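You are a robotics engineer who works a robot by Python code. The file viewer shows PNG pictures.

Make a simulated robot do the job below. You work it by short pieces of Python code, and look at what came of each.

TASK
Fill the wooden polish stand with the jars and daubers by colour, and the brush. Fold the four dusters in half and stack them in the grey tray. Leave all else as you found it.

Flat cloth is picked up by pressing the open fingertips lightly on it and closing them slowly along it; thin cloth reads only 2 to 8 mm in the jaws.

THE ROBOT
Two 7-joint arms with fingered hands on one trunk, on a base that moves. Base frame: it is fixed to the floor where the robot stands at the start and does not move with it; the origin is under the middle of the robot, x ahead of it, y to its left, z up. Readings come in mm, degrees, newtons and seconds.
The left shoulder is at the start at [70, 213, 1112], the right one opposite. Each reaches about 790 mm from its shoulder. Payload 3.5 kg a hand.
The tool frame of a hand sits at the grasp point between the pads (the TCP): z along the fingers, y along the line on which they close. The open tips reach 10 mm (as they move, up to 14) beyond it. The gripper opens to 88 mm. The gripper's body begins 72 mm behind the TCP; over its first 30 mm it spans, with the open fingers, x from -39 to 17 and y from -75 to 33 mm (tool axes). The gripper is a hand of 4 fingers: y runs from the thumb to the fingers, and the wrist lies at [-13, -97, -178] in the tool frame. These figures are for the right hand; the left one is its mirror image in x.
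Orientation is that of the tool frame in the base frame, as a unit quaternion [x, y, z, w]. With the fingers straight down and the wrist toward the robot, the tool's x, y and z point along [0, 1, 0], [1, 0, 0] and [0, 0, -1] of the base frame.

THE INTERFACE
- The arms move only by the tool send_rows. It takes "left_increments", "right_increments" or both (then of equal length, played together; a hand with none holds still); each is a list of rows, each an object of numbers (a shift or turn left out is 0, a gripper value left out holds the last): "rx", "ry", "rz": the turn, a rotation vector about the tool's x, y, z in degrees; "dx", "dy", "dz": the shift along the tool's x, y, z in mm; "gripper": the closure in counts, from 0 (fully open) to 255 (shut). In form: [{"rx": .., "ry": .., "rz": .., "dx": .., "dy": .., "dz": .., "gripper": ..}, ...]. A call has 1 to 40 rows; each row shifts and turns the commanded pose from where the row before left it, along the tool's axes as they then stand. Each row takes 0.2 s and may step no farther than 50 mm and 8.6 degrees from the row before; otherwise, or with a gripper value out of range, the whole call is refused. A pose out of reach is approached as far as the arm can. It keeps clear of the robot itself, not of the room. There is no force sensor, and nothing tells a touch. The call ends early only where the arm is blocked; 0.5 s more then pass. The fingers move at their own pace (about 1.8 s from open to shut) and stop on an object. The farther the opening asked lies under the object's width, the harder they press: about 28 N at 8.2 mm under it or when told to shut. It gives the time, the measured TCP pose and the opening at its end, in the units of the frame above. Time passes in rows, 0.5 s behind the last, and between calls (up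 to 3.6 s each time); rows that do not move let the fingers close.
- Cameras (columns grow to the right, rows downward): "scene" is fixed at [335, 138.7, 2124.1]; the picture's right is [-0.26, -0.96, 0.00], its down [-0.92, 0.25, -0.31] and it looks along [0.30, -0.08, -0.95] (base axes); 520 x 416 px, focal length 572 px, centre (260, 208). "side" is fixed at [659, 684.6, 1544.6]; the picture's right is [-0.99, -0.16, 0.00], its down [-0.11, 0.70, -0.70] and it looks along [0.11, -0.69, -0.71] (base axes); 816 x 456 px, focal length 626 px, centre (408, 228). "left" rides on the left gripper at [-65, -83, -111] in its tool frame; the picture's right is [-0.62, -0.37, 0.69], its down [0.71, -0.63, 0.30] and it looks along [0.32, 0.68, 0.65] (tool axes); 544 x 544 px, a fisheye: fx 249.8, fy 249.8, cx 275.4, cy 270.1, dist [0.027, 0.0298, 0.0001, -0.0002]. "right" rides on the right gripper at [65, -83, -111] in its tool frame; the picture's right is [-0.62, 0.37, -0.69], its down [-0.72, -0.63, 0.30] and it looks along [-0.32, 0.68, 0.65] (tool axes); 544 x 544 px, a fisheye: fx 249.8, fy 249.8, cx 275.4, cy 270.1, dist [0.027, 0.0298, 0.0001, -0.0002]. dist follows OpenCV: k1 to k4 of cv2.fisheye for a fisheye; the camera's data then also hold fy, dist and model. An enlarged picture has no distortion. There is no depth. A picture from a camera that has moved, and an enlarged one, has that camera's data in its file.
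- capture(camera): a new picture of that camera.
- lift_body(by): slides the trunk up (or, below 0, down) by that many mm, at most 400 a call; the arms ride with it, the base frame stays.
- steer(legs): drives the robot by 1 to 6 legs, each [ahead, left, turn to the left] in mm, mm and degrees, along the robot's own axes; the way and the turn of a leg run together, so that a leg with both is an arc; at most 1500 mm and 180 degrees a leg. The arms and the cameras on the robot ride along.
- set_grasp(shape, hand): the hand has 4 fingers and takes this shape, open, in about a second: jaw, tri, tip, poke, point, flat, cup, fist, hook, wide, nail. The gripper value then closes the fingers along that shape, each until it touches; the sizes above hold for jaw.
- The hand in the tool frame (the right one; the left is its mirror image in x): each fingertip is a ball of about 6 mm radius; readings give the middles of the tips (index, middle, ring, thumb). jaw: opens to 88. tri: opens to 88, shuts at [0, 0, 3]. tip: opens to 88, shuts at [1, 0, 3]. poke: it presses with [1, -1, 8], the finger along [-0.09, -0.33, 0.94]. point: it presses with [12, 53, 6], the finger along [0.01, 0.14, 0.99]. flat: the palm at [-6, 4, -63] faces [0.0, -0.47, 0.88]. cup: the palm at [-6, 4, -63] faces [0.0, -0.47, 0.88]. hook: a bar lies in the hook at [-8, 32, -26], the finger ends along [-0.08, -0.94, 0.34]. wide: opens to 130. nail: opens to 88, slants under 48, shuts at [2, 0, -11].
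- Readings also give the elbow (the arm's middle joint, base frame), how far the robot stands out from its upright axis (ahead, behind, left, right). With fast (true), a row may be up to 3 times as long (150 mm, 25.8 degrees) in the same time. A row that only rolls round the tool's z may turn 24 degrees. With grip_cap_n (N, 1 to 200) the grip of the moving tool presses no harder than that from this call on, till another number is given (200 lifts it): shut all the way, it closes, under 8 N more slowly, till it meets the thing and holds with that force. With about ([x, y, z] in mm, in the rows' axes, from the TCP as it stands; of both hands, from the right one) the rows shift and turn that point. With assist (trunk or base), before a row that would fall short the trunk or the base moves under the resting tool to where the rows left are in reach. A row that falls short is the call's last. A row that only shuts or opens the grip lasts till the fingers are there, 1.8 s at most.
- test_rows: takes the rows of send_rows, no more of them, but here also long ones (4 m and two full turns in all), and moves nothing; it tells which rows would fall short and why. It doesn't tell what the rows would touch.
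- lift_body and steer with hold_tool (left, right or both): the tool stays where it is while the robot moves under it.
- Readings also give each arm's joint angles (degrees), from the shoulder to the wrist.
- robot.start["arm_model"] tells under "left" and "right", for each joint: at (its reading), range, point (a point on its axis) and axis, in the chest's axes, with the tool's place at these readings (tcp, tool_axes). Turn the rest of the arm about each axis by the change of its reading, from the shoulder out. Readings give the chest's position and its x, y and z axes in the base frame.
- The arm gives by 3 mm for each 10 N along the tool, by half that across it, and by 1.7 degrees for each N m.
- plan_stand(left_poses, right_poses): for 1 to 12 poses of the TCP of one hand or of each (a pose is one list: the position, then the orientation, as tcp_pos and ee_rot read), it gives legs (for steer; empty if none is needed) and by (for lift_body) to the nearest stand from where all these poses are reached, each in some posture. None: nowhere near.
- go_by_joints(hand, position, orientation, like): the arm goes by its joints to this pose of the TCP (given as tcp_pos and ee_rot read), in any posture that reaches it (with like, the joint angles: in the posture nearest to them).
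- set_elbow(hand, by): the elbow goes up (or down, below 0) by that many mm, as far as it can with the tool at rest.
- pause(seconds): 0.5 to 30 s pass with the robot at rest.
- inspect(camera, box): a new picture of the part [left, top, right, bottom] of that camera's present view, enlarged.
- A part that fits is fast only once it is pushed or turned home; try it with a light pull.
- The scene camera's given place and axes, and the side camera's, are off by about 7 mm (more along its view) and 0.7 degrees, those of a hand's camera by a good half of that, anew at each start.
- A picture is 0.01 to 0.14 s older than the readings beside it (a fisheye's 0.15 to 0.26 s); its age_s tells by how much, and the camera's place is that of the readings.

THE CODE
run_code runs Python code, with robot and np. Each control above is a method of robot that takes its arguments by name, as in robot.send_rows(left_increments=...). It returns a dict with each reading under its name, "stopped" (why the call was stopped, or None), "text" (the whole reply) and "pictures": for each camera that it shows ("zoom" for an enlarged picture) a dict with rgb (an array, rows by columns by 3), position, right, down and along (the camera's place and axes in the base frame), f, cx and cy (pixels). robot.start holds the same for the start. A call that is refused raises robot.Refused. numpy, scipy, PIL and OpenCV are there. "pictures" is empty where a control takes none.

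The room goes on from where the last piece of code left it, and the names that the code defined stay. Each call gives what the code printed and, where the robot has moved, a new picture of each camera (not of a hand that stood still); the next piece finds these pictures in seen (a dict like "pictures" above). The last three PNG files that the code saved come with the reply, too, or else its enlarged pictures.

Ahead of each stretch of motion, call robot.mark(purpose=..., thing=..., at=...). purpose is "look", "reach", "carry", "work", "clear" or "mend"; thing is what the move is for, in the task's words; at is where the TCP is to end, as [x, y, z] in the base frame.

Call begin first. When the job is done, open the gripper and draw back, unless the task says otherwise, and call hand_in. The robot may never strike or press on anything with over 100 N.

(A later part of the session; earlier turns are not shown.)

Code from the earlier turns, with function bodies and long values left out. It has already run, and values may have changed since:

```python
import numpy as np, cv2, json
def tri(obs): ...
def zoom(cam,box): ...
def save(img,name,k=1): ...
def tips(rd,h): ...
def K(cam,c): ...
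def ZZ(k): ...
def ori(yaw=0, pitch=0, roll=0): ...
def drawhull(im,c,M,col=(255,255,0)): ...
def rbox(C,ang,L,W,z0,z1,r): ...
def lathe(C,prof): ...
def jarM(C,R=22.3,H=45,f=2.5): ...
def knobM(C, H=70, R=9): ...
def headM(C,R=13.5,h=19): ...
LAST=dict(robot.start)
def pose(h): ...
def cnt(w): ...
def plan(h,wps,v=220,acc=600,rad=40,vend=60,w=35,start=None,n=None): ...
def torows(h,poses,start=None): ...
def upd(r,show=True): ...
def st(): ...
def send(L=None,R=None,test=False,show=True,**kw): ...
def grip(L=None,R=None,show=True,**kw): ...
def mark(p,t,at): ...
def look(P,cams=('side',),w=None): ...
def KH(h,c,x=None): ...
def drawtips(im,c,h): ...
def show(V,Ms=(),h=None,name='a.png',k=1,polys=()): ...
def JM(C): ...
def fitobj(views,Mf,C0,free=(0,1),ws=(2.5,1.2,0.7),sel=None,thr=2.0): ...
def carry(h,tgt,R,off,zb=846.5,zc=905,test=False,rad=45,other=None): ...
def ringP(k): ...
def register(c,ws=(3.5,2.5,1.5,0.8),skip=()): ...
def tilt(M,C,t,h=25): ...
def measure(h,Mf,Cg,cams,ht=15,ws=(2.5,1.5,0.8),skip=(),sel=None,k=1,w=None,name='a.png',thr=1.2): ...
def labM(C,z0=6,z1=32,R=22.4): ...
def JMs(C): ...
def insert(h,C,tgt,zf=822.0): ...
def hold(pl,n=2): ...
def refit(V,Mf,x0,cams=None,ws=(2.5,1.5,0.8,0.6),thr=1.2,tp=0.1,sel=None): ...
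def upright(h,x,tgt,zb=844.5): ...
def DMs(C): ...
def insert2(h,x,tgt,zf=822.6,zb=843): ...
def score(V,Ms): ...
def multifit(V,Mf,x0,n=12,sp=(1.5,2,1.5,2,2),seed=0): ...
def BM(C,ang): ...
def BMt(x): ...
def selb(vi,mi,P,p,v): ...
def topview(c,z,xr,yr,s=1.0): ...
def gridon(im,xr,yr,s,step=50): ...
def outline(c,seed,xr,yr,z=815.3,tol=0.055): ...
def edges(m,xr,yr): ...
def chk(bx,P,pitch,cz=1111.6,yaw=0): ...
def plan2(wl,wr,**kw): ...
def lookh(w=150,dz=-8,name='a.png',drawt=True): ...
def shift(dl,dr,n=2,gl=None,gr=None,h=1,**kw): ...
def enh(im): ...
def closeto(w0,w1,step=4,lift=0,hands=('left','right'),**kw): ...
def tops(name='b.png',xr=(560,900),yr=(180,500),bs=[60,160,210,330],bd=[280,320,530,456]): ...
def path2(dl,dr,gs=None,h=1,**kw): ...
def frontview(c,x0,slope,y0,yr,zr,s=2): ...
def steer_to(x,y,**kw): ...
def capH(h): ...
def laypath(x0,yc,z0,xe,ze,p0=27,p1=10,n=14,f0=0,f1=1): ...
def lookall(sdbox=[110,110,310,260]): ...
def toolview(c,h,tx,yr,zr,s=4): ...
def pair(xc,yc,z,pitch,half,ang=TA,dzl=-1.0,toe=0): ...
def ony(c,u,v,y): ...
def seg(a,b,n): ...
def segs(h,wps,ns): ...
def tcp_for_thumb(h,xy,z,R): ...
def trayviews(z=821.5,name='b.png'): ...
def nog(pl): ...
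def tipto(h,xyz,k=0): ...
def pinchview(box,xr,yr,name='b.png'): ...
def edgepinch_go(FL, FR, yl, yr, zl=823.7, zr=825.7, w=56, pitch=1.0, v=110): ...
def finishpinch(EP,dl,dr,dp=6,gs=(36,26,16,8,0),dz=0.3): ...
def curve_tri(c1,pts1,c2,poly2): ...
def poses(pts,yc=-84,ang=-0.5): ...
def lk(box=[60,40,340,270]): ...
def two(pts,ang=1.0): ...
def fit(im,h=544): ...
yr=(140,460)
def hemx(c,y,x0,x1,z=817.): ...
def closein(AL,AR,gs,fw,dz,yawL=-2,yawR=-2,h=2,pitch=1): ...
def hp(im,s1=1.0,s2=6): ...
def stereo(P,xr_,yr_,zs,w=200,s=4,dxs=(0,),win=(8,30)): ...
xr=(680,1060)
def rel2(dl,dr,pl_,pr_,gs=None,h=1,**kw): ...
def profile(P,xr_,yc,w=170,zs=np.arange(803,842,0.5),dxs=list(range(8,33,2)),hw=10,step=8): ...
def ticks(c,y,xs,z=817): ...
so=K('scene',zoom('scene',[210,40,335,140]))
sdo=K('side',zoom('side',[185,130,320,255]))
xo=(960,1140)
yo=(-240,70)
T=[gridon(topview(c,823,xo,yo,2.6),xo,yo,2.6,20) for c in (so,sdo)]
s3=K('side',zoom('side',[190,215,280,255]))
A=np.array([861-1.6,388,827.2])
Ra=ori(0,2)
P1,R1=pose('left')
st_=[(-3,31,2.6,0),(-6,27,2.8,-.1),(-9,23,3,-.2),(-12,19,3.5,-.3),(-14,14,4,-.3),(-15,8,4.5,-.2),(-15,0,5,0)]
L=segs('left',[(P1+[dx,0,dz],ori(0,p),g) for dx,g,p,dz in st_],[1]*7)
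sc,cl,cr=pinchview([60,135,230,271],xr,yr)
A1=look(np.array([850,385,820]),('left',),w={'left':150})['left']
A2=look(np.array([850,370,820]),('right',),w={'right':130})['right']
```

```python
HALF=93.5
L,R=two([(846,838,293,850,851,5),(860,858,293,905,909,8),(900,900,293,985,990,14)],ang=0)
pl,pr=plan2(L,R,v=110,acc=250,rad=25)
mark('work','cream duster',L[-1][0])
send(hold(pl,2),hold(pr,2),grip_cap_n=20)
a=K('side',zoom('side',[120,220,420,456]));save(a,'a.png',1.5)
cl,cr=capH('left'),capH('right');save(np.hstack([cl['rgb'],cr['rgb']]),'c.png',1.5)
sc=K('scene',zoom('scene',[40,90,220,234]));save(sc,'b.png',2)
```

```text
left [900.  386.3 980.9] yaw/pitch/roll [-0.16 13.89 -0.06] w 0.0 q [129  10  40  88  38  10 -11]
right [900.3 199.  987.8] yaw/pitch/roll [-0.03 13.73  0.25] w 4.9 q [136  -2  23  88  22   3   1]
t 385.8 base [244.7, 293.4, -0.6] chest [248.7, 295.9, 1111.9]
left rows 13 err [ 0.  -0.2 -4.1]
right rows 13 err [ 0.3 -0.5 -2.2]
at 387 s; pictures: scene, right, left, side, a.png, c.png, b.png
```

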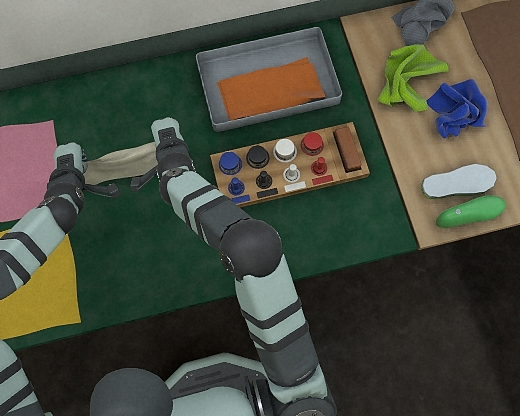

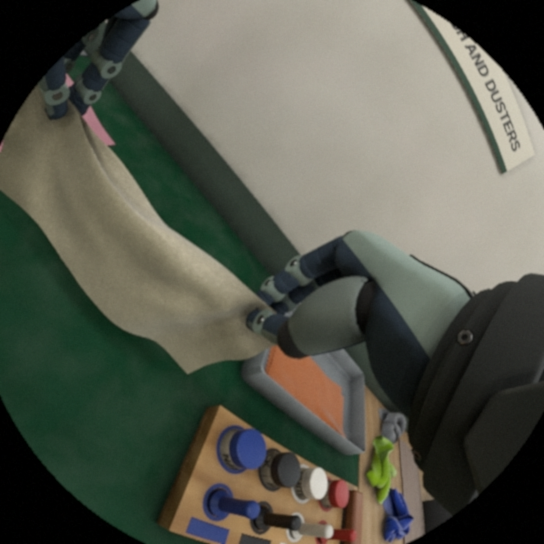

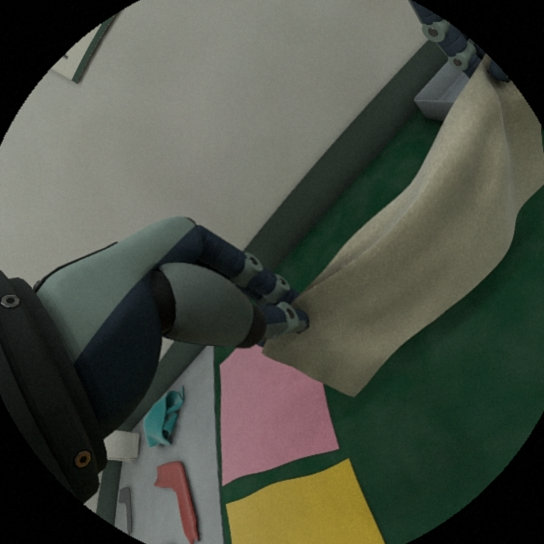

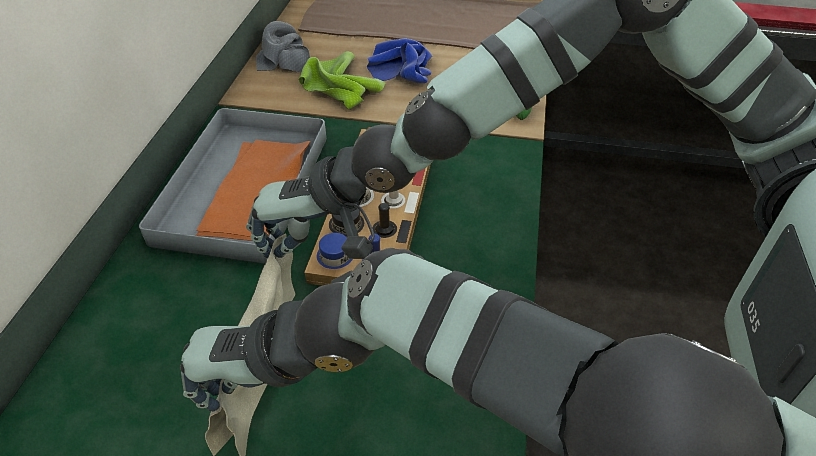

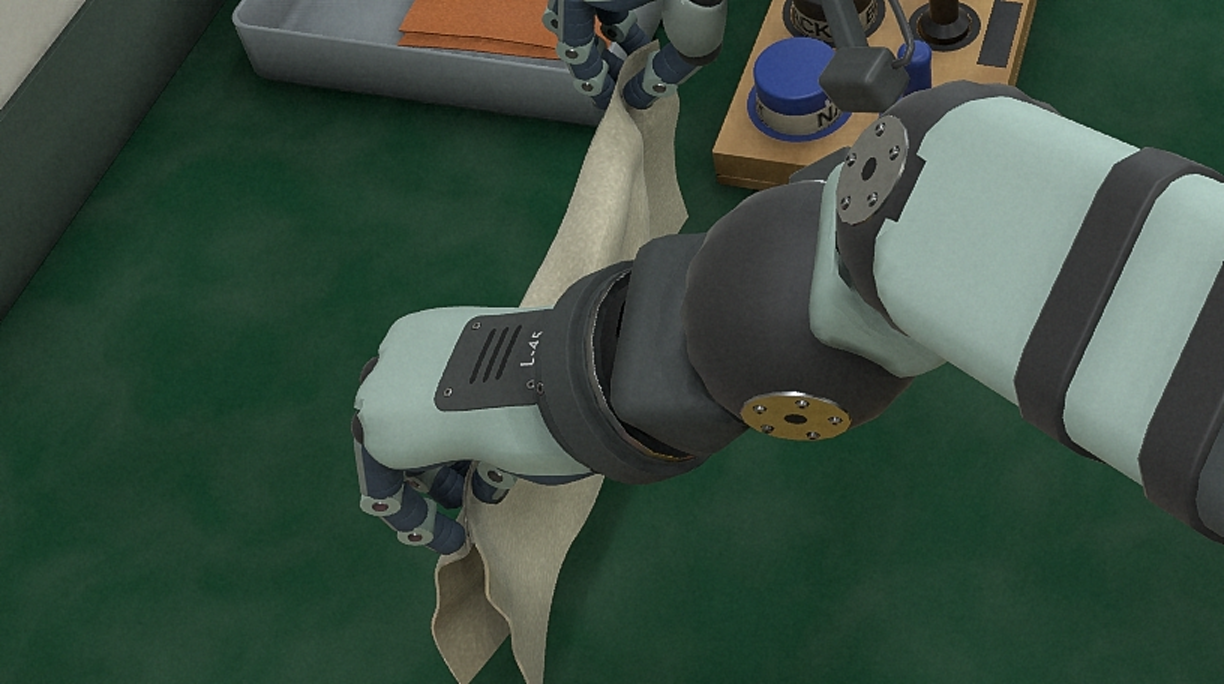

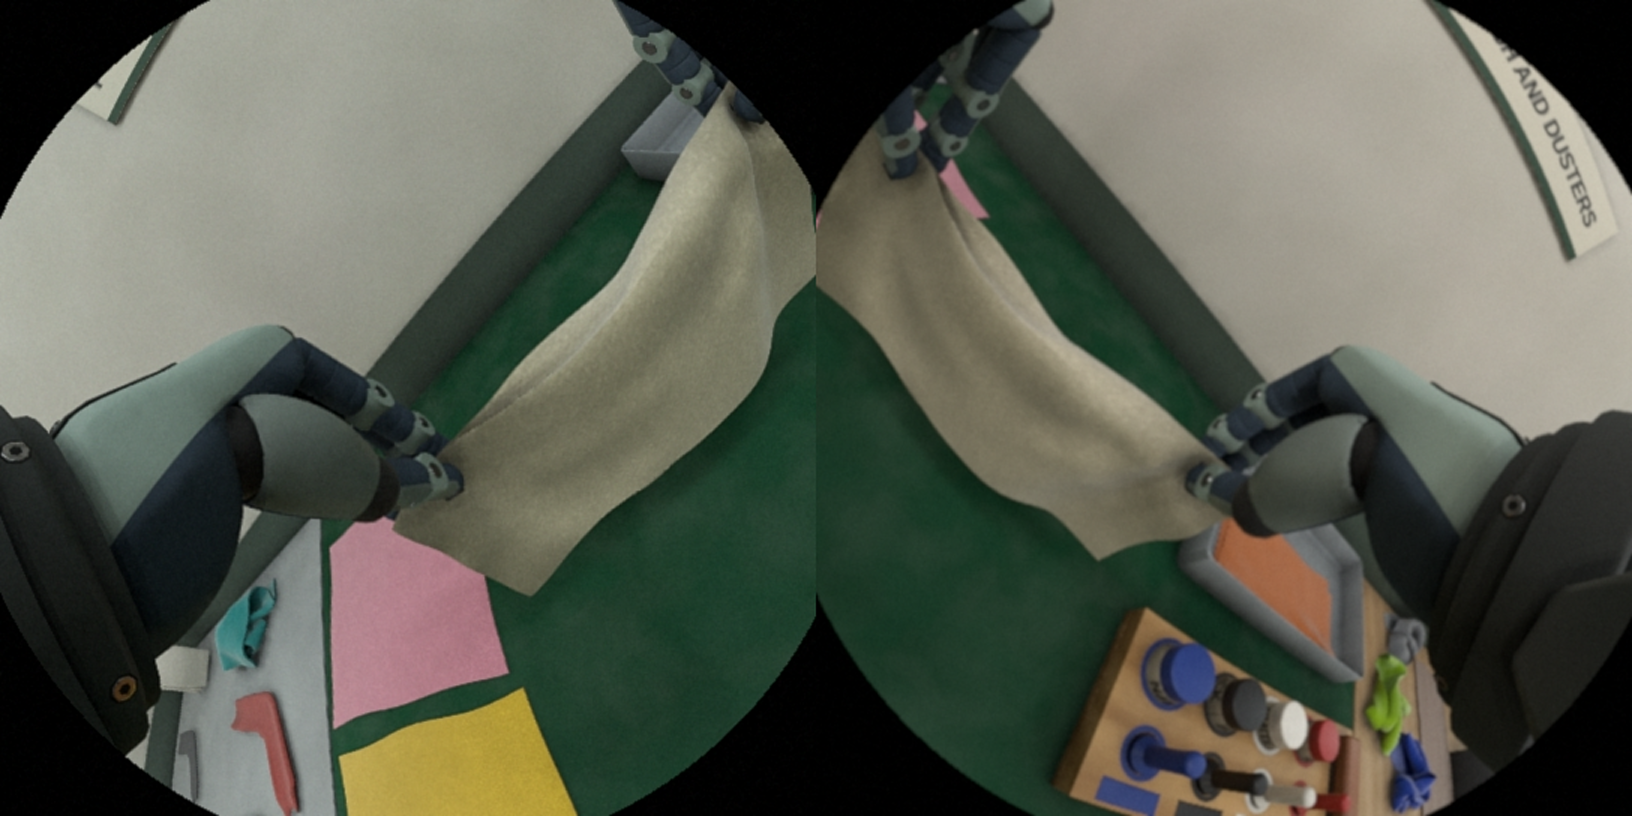

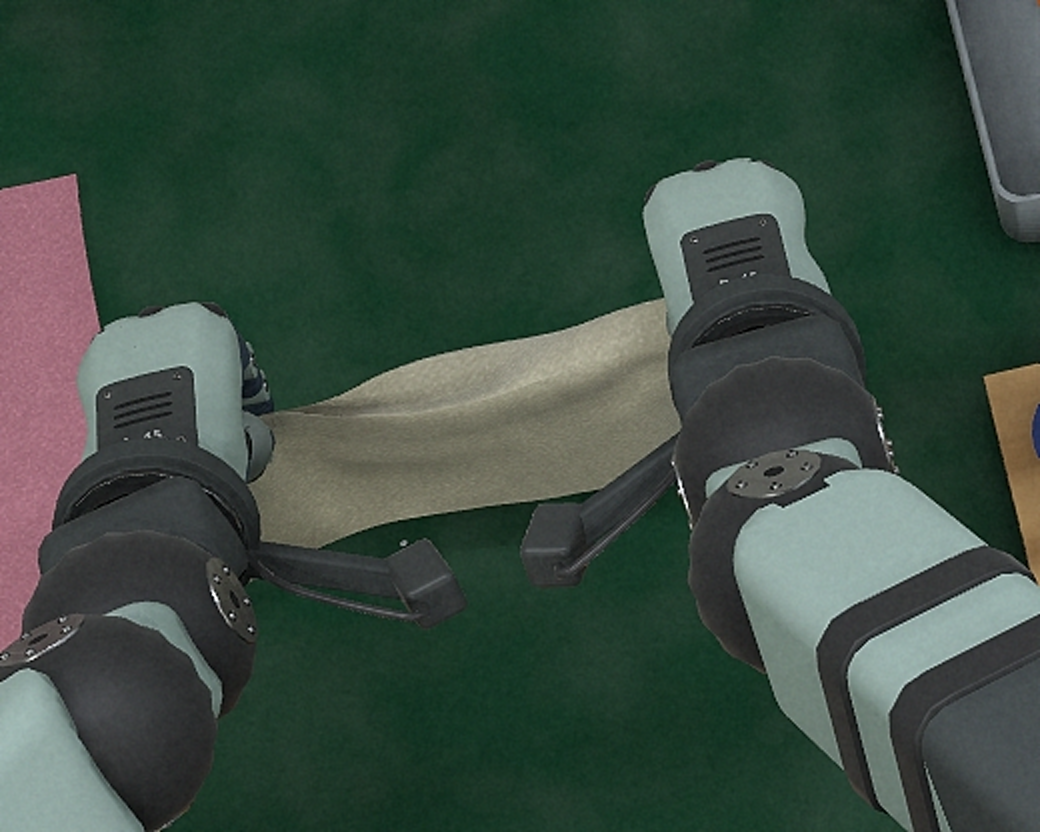

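```python
HALF=94
mark('carry','cream duster',[1150,12,985])
L,R=two([(960,960,293,998,1002,20),(1030,1030,293,998,1002,27)],ang=0)
pl,pr=plan2(L,R,v=150,acc=300,rad=25)
send(pl,pr,grip_cap_n=20,show=False)
steer_to(362,-82)
sd,sc,cl,cr=lk([60,40,340,270])
```

```text
left [1147.2   19.6  997. ] yaw/pitch/roll [ 0.29 26.89  0.18] w 0.0 q [113   0  34  51  25   6 -21]
right [1148.8 -169.5 1001.4] yaw/pitch/roll [ 0.46 26.91 -0.19] w 4.7 q [115  -8  17  49  17   0  -6]
t 392.0 base [362.3, -81.8, -0.2] chest [366.7, -78.1, 1112.0]
at 393 s; pictures: scene, right, left, side, a.png, b.png, c.png
```

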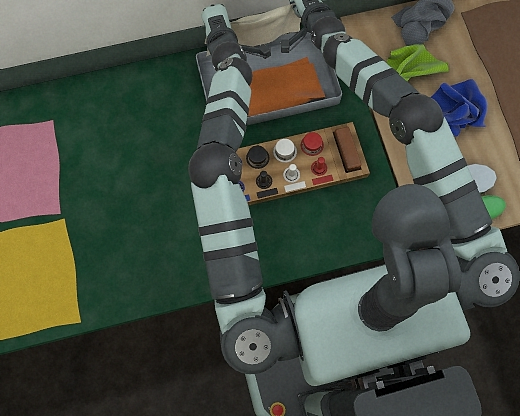

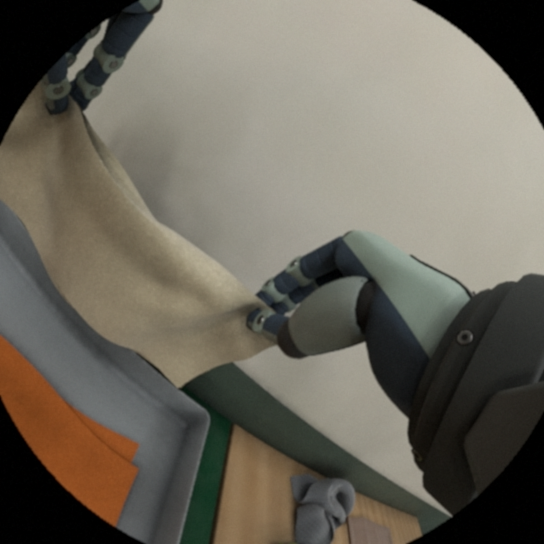

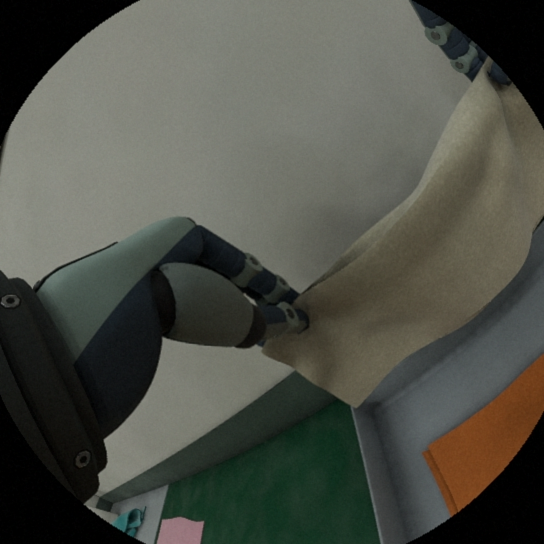

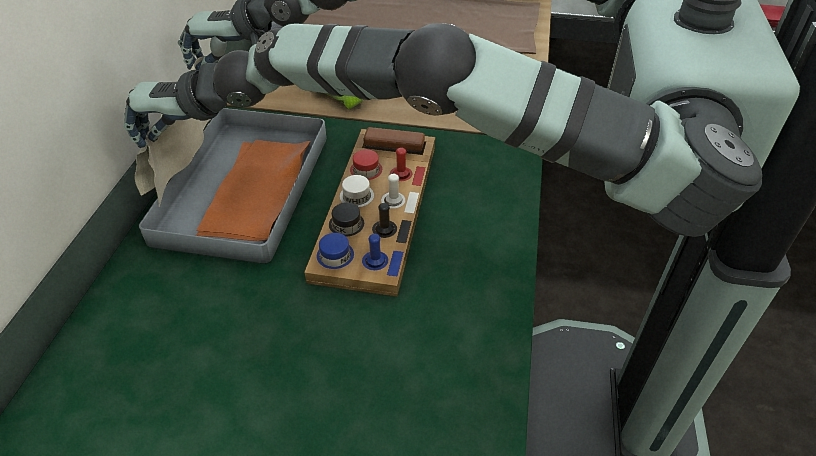

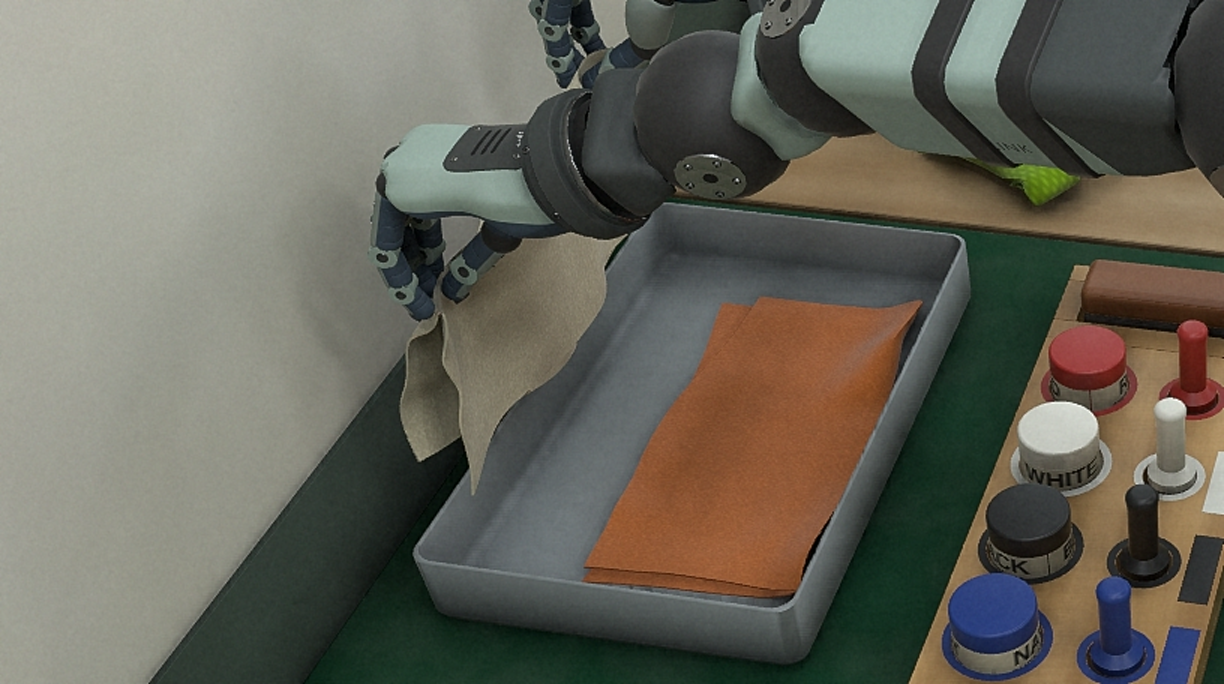

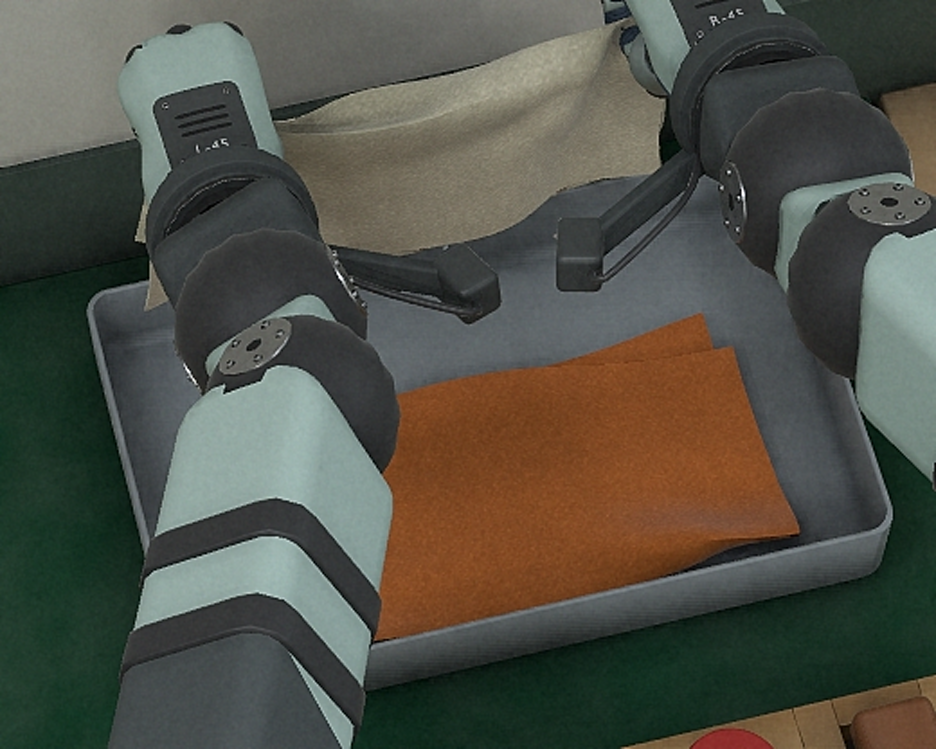

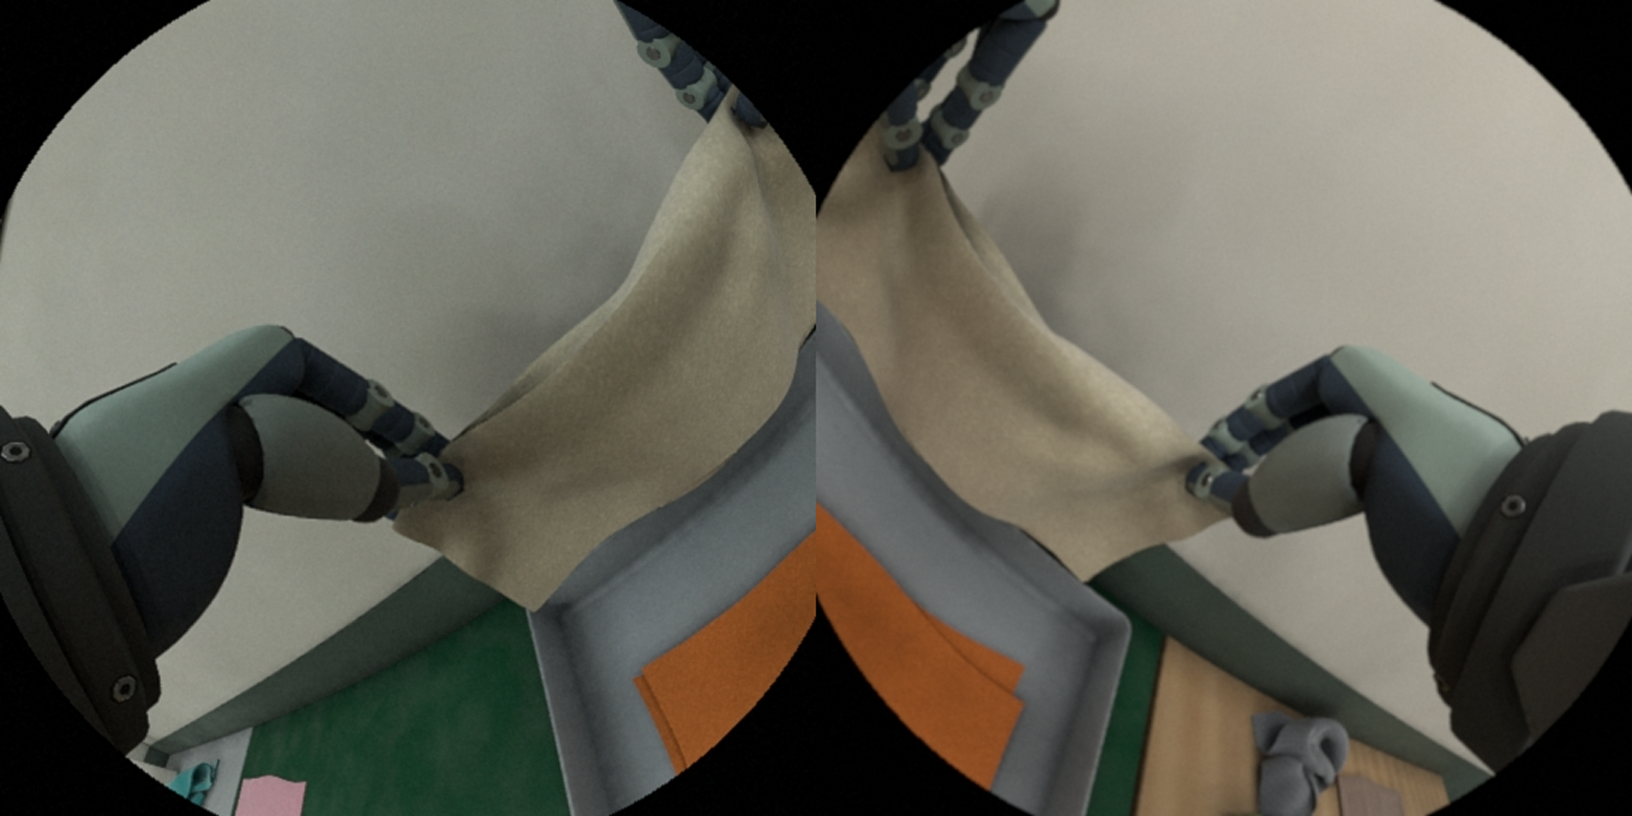

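```python
print('near L',tri([(sd,473/1.5,494/1.5),(cl,536/1.5,611/1.5),(sc,147/1.8,309/1.8)]))
print('far L',tri([(sd,419/1.5,461/1.5),(sc,136/1.8,240/1.8)]))
print('near R',tri([(cr,(1086-816)/1.5,581/1.5),(sc,661/1.8,173/1.8)]), [ony(cr,(1086-816)/1.5,581/1.5,y).round(0) for y in(-190,-195,-200)])
print('fold L',tri([(sd,441/1.5,315/1.5),(cl,393/1.5,528/1.5)]))
```

```text
near L (array([1145.07,   56.91,  887.04]), [0.9, 2.1, 1.2])
far L (array([1170.74,   54.62,  905.04]), [0.1, 0.1])
near R (array([1134.73, -179.38,  914.76]), [0.4, 0.4]) [array([1152., -190.,  893.]), array([1160., -195.,  883.]), array([1168., -200.,  873.])]
fold L (array([1136.25,   43.17,  993.79]), [0.4, 0.4])
at 393 s; pictures: none, as the robot has not moved
```

```python
L,R=two([(1143,1143,-79,942,945,26),(1122,1122,-80,914,917,24),(1075,1075,-80,878,881,17),(1028,1028,-80,852,855,9)],ang=0)
pl,pr=plan2(L,R,v=100,acc=250,rad=20)
send(pl,pr,test=True)
mark('carry','cream duster',L[-1][0])
send(hold(pl,2),hold(pr,2),grip_cap_n=20)
sd,sc,cl,cr=trayviews(828)
a=K('side',zoom('side',[150,130,330,270]));save(a,'a.png',1.5);save(np.hstack([cl['rgb'],cr['rgb']]),'c.png',1.5)
```

```text
every row is in reach
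left fingertips at the last pose, as now bent (base frame): [[1034.0, 11.0, 849.0], [1032.0, 20.0, 848.0], [1026.0, 39.0, 851.0], [1021.0, 14.0, 847.0]]
right fingertips at the last pose, as now bent (base frame): [[1035.0, -169.0, 854.0], [1035.0, -181.0, 854.0], [1029.0, -196.0, 855.0], [1023.0, -173.0, 854.0]]
left [1027.1   14.9  852.1] yaw/pitch/roll [-0.16  9.   -0.07] w 0.0 q [112   5  34  78  30  13 -12]
right [1027.5 -173.3  855.6] yaw/pitch/roll [ 0.16  8.92 -0.01] w 4.4 q [117  -4  19  78  19   8   0]
t 395.7 base [362.3, -81.9, -0.2] chest [365.9, -77.3, 1111.8]
left rows 15 err [-0.9  0.9  0.1]
right rows 15 err [-0.5  0.7  0.6]
at 396 s; pictures: scene, right, left, side, b.png, a.png, c.png
```

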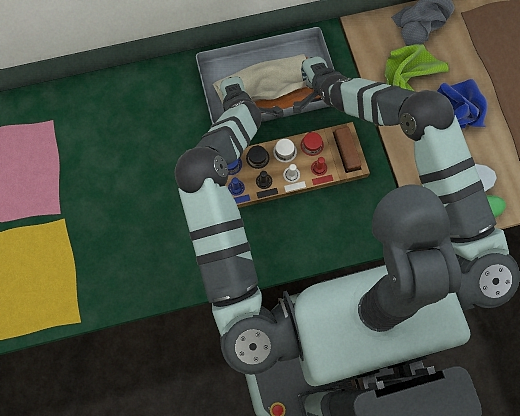

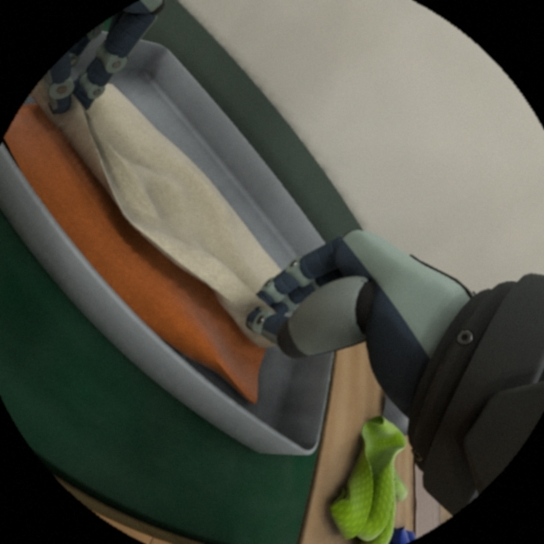

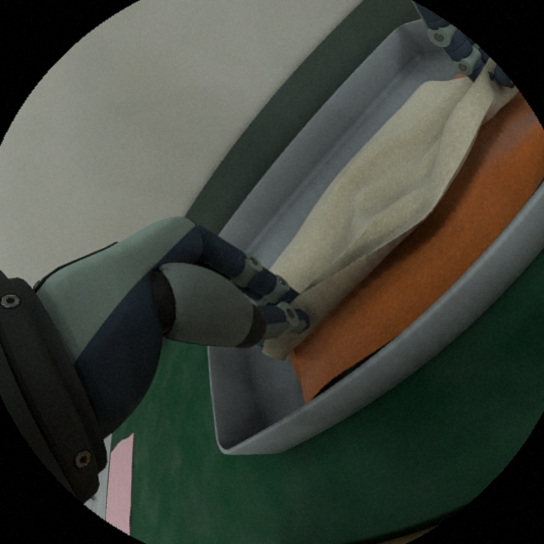

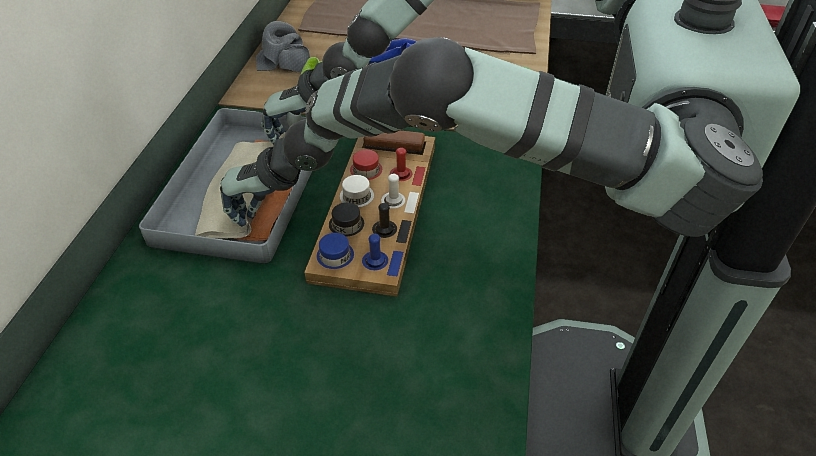

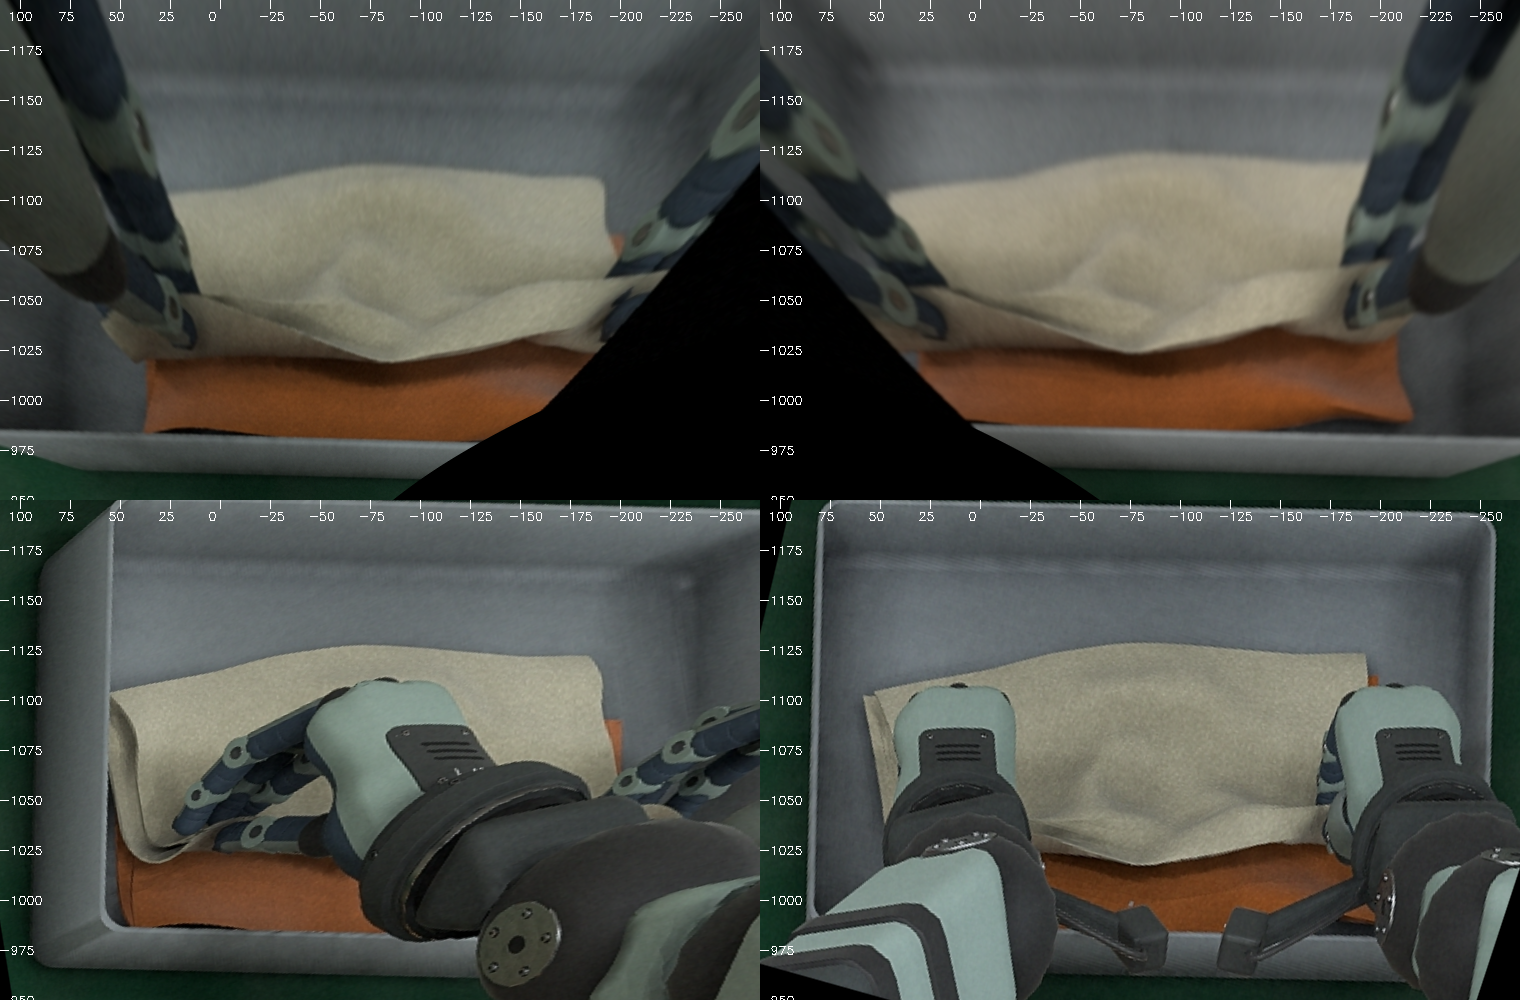

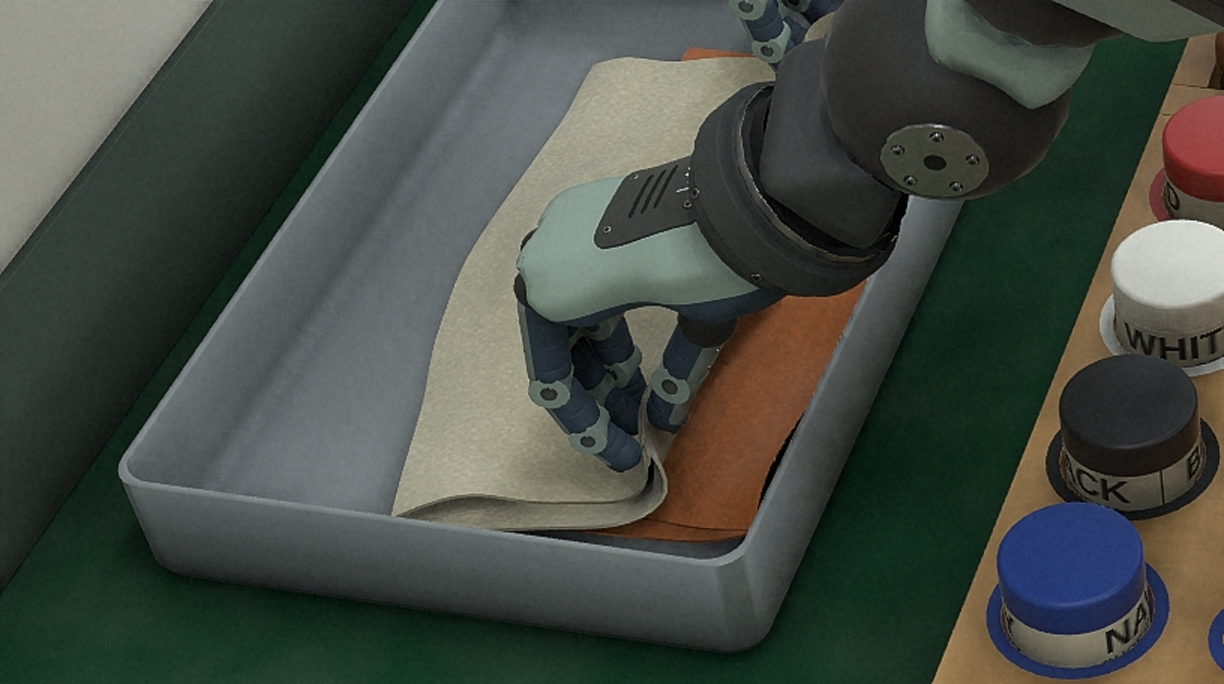

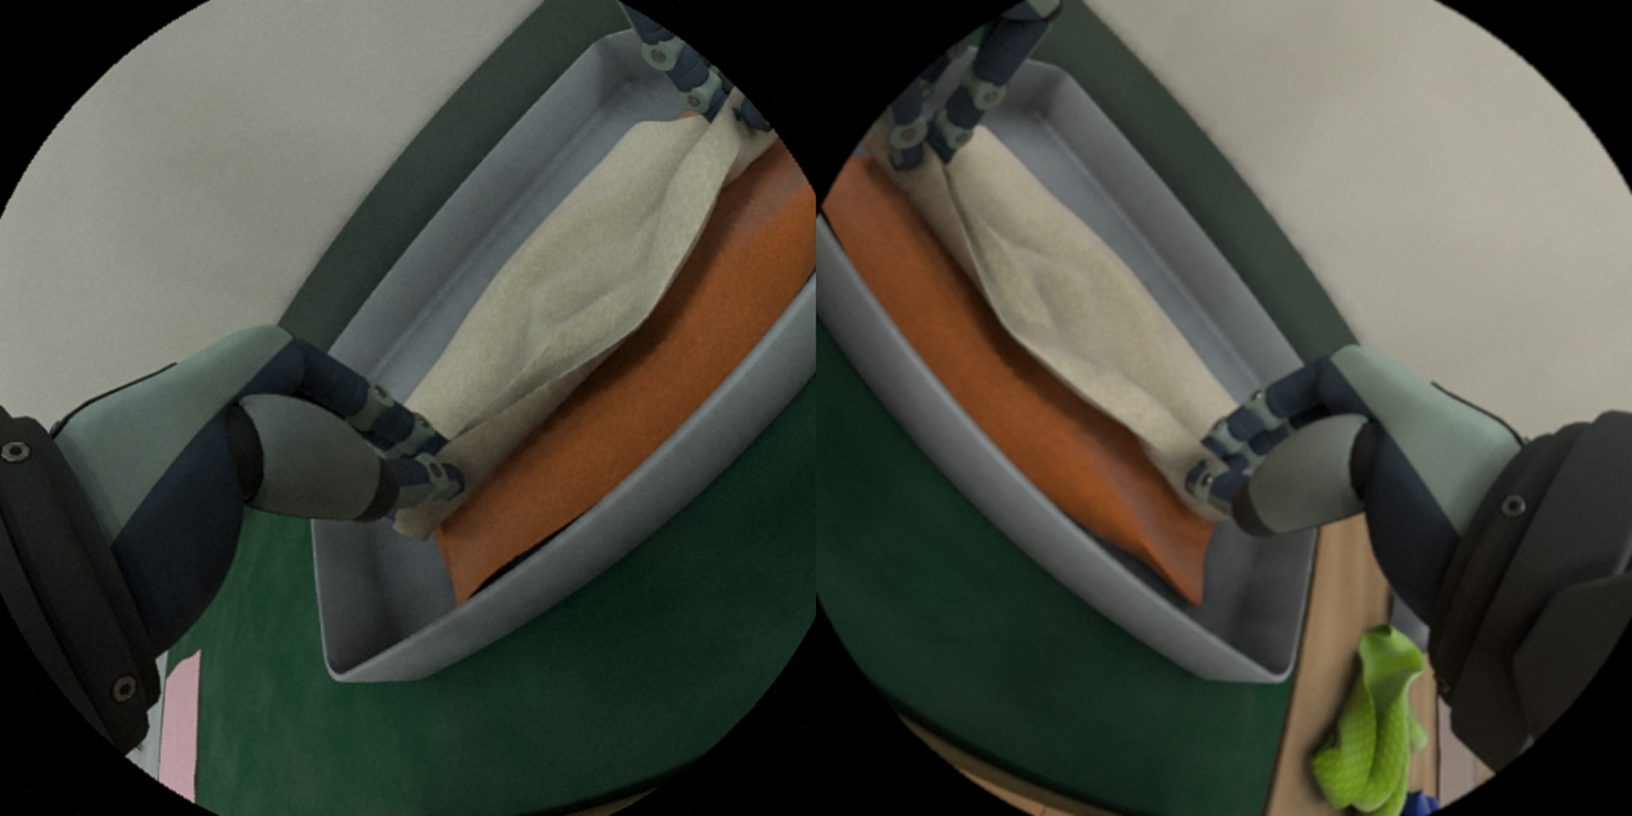

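```python
L,R=two([(1012,1018,-80,855,858,5),(999,1008,-80,859,861,2)],ang=0)
pl,pr=plan2(L,R,v=70,acc=200,rad=10)
mark('carry','cream duster',L[-1][0])
send(hold(pl,1),hold(pr,1),grip_cap_n=20,show=False)
mark('clear','cream duster',[1012,14,915])
out={}
for h in('left','right'):
    P,R=pose(h)
    out[h[0].upper()]=hold(segs(h,[(P+[4,0,2],None,12),(P+[8,0,12],None,26),(P+[10,0,55],None,30)],[2,2,3]),1)
send(**out)
sd,sc,cl,cr=trayviews(830)
a=K('side',zoom('side',[150,130,330,270]));save(a,'a.png',1.5);save(np.hstack([cl['rgb'],cr['rgb']]),'c.png',1.5)
```

```text
left [1008.6   14.7  913.7] yaw/pitch/roll [0.32 2.03 0.08] w 30.9 q [121   7  39  79  38   0 -13]
right [1017.4 -174.2  916.2] yaw/pitch/roll [-0.16  2.11 -0.16] w 29.9 q [126  -3  21  78  21  -7  -1]
t 399.1 base [362.3, -81.9, -0.2] chest [366.0, -77.2, 1112.7]
left rows 8 err [-0.1  0.7 -0.4]
right rows 8 err [-0.6 -0.1  0.1]
at 399 s; pictures: scene, right, left, side, b.png, a.png, c.png
```

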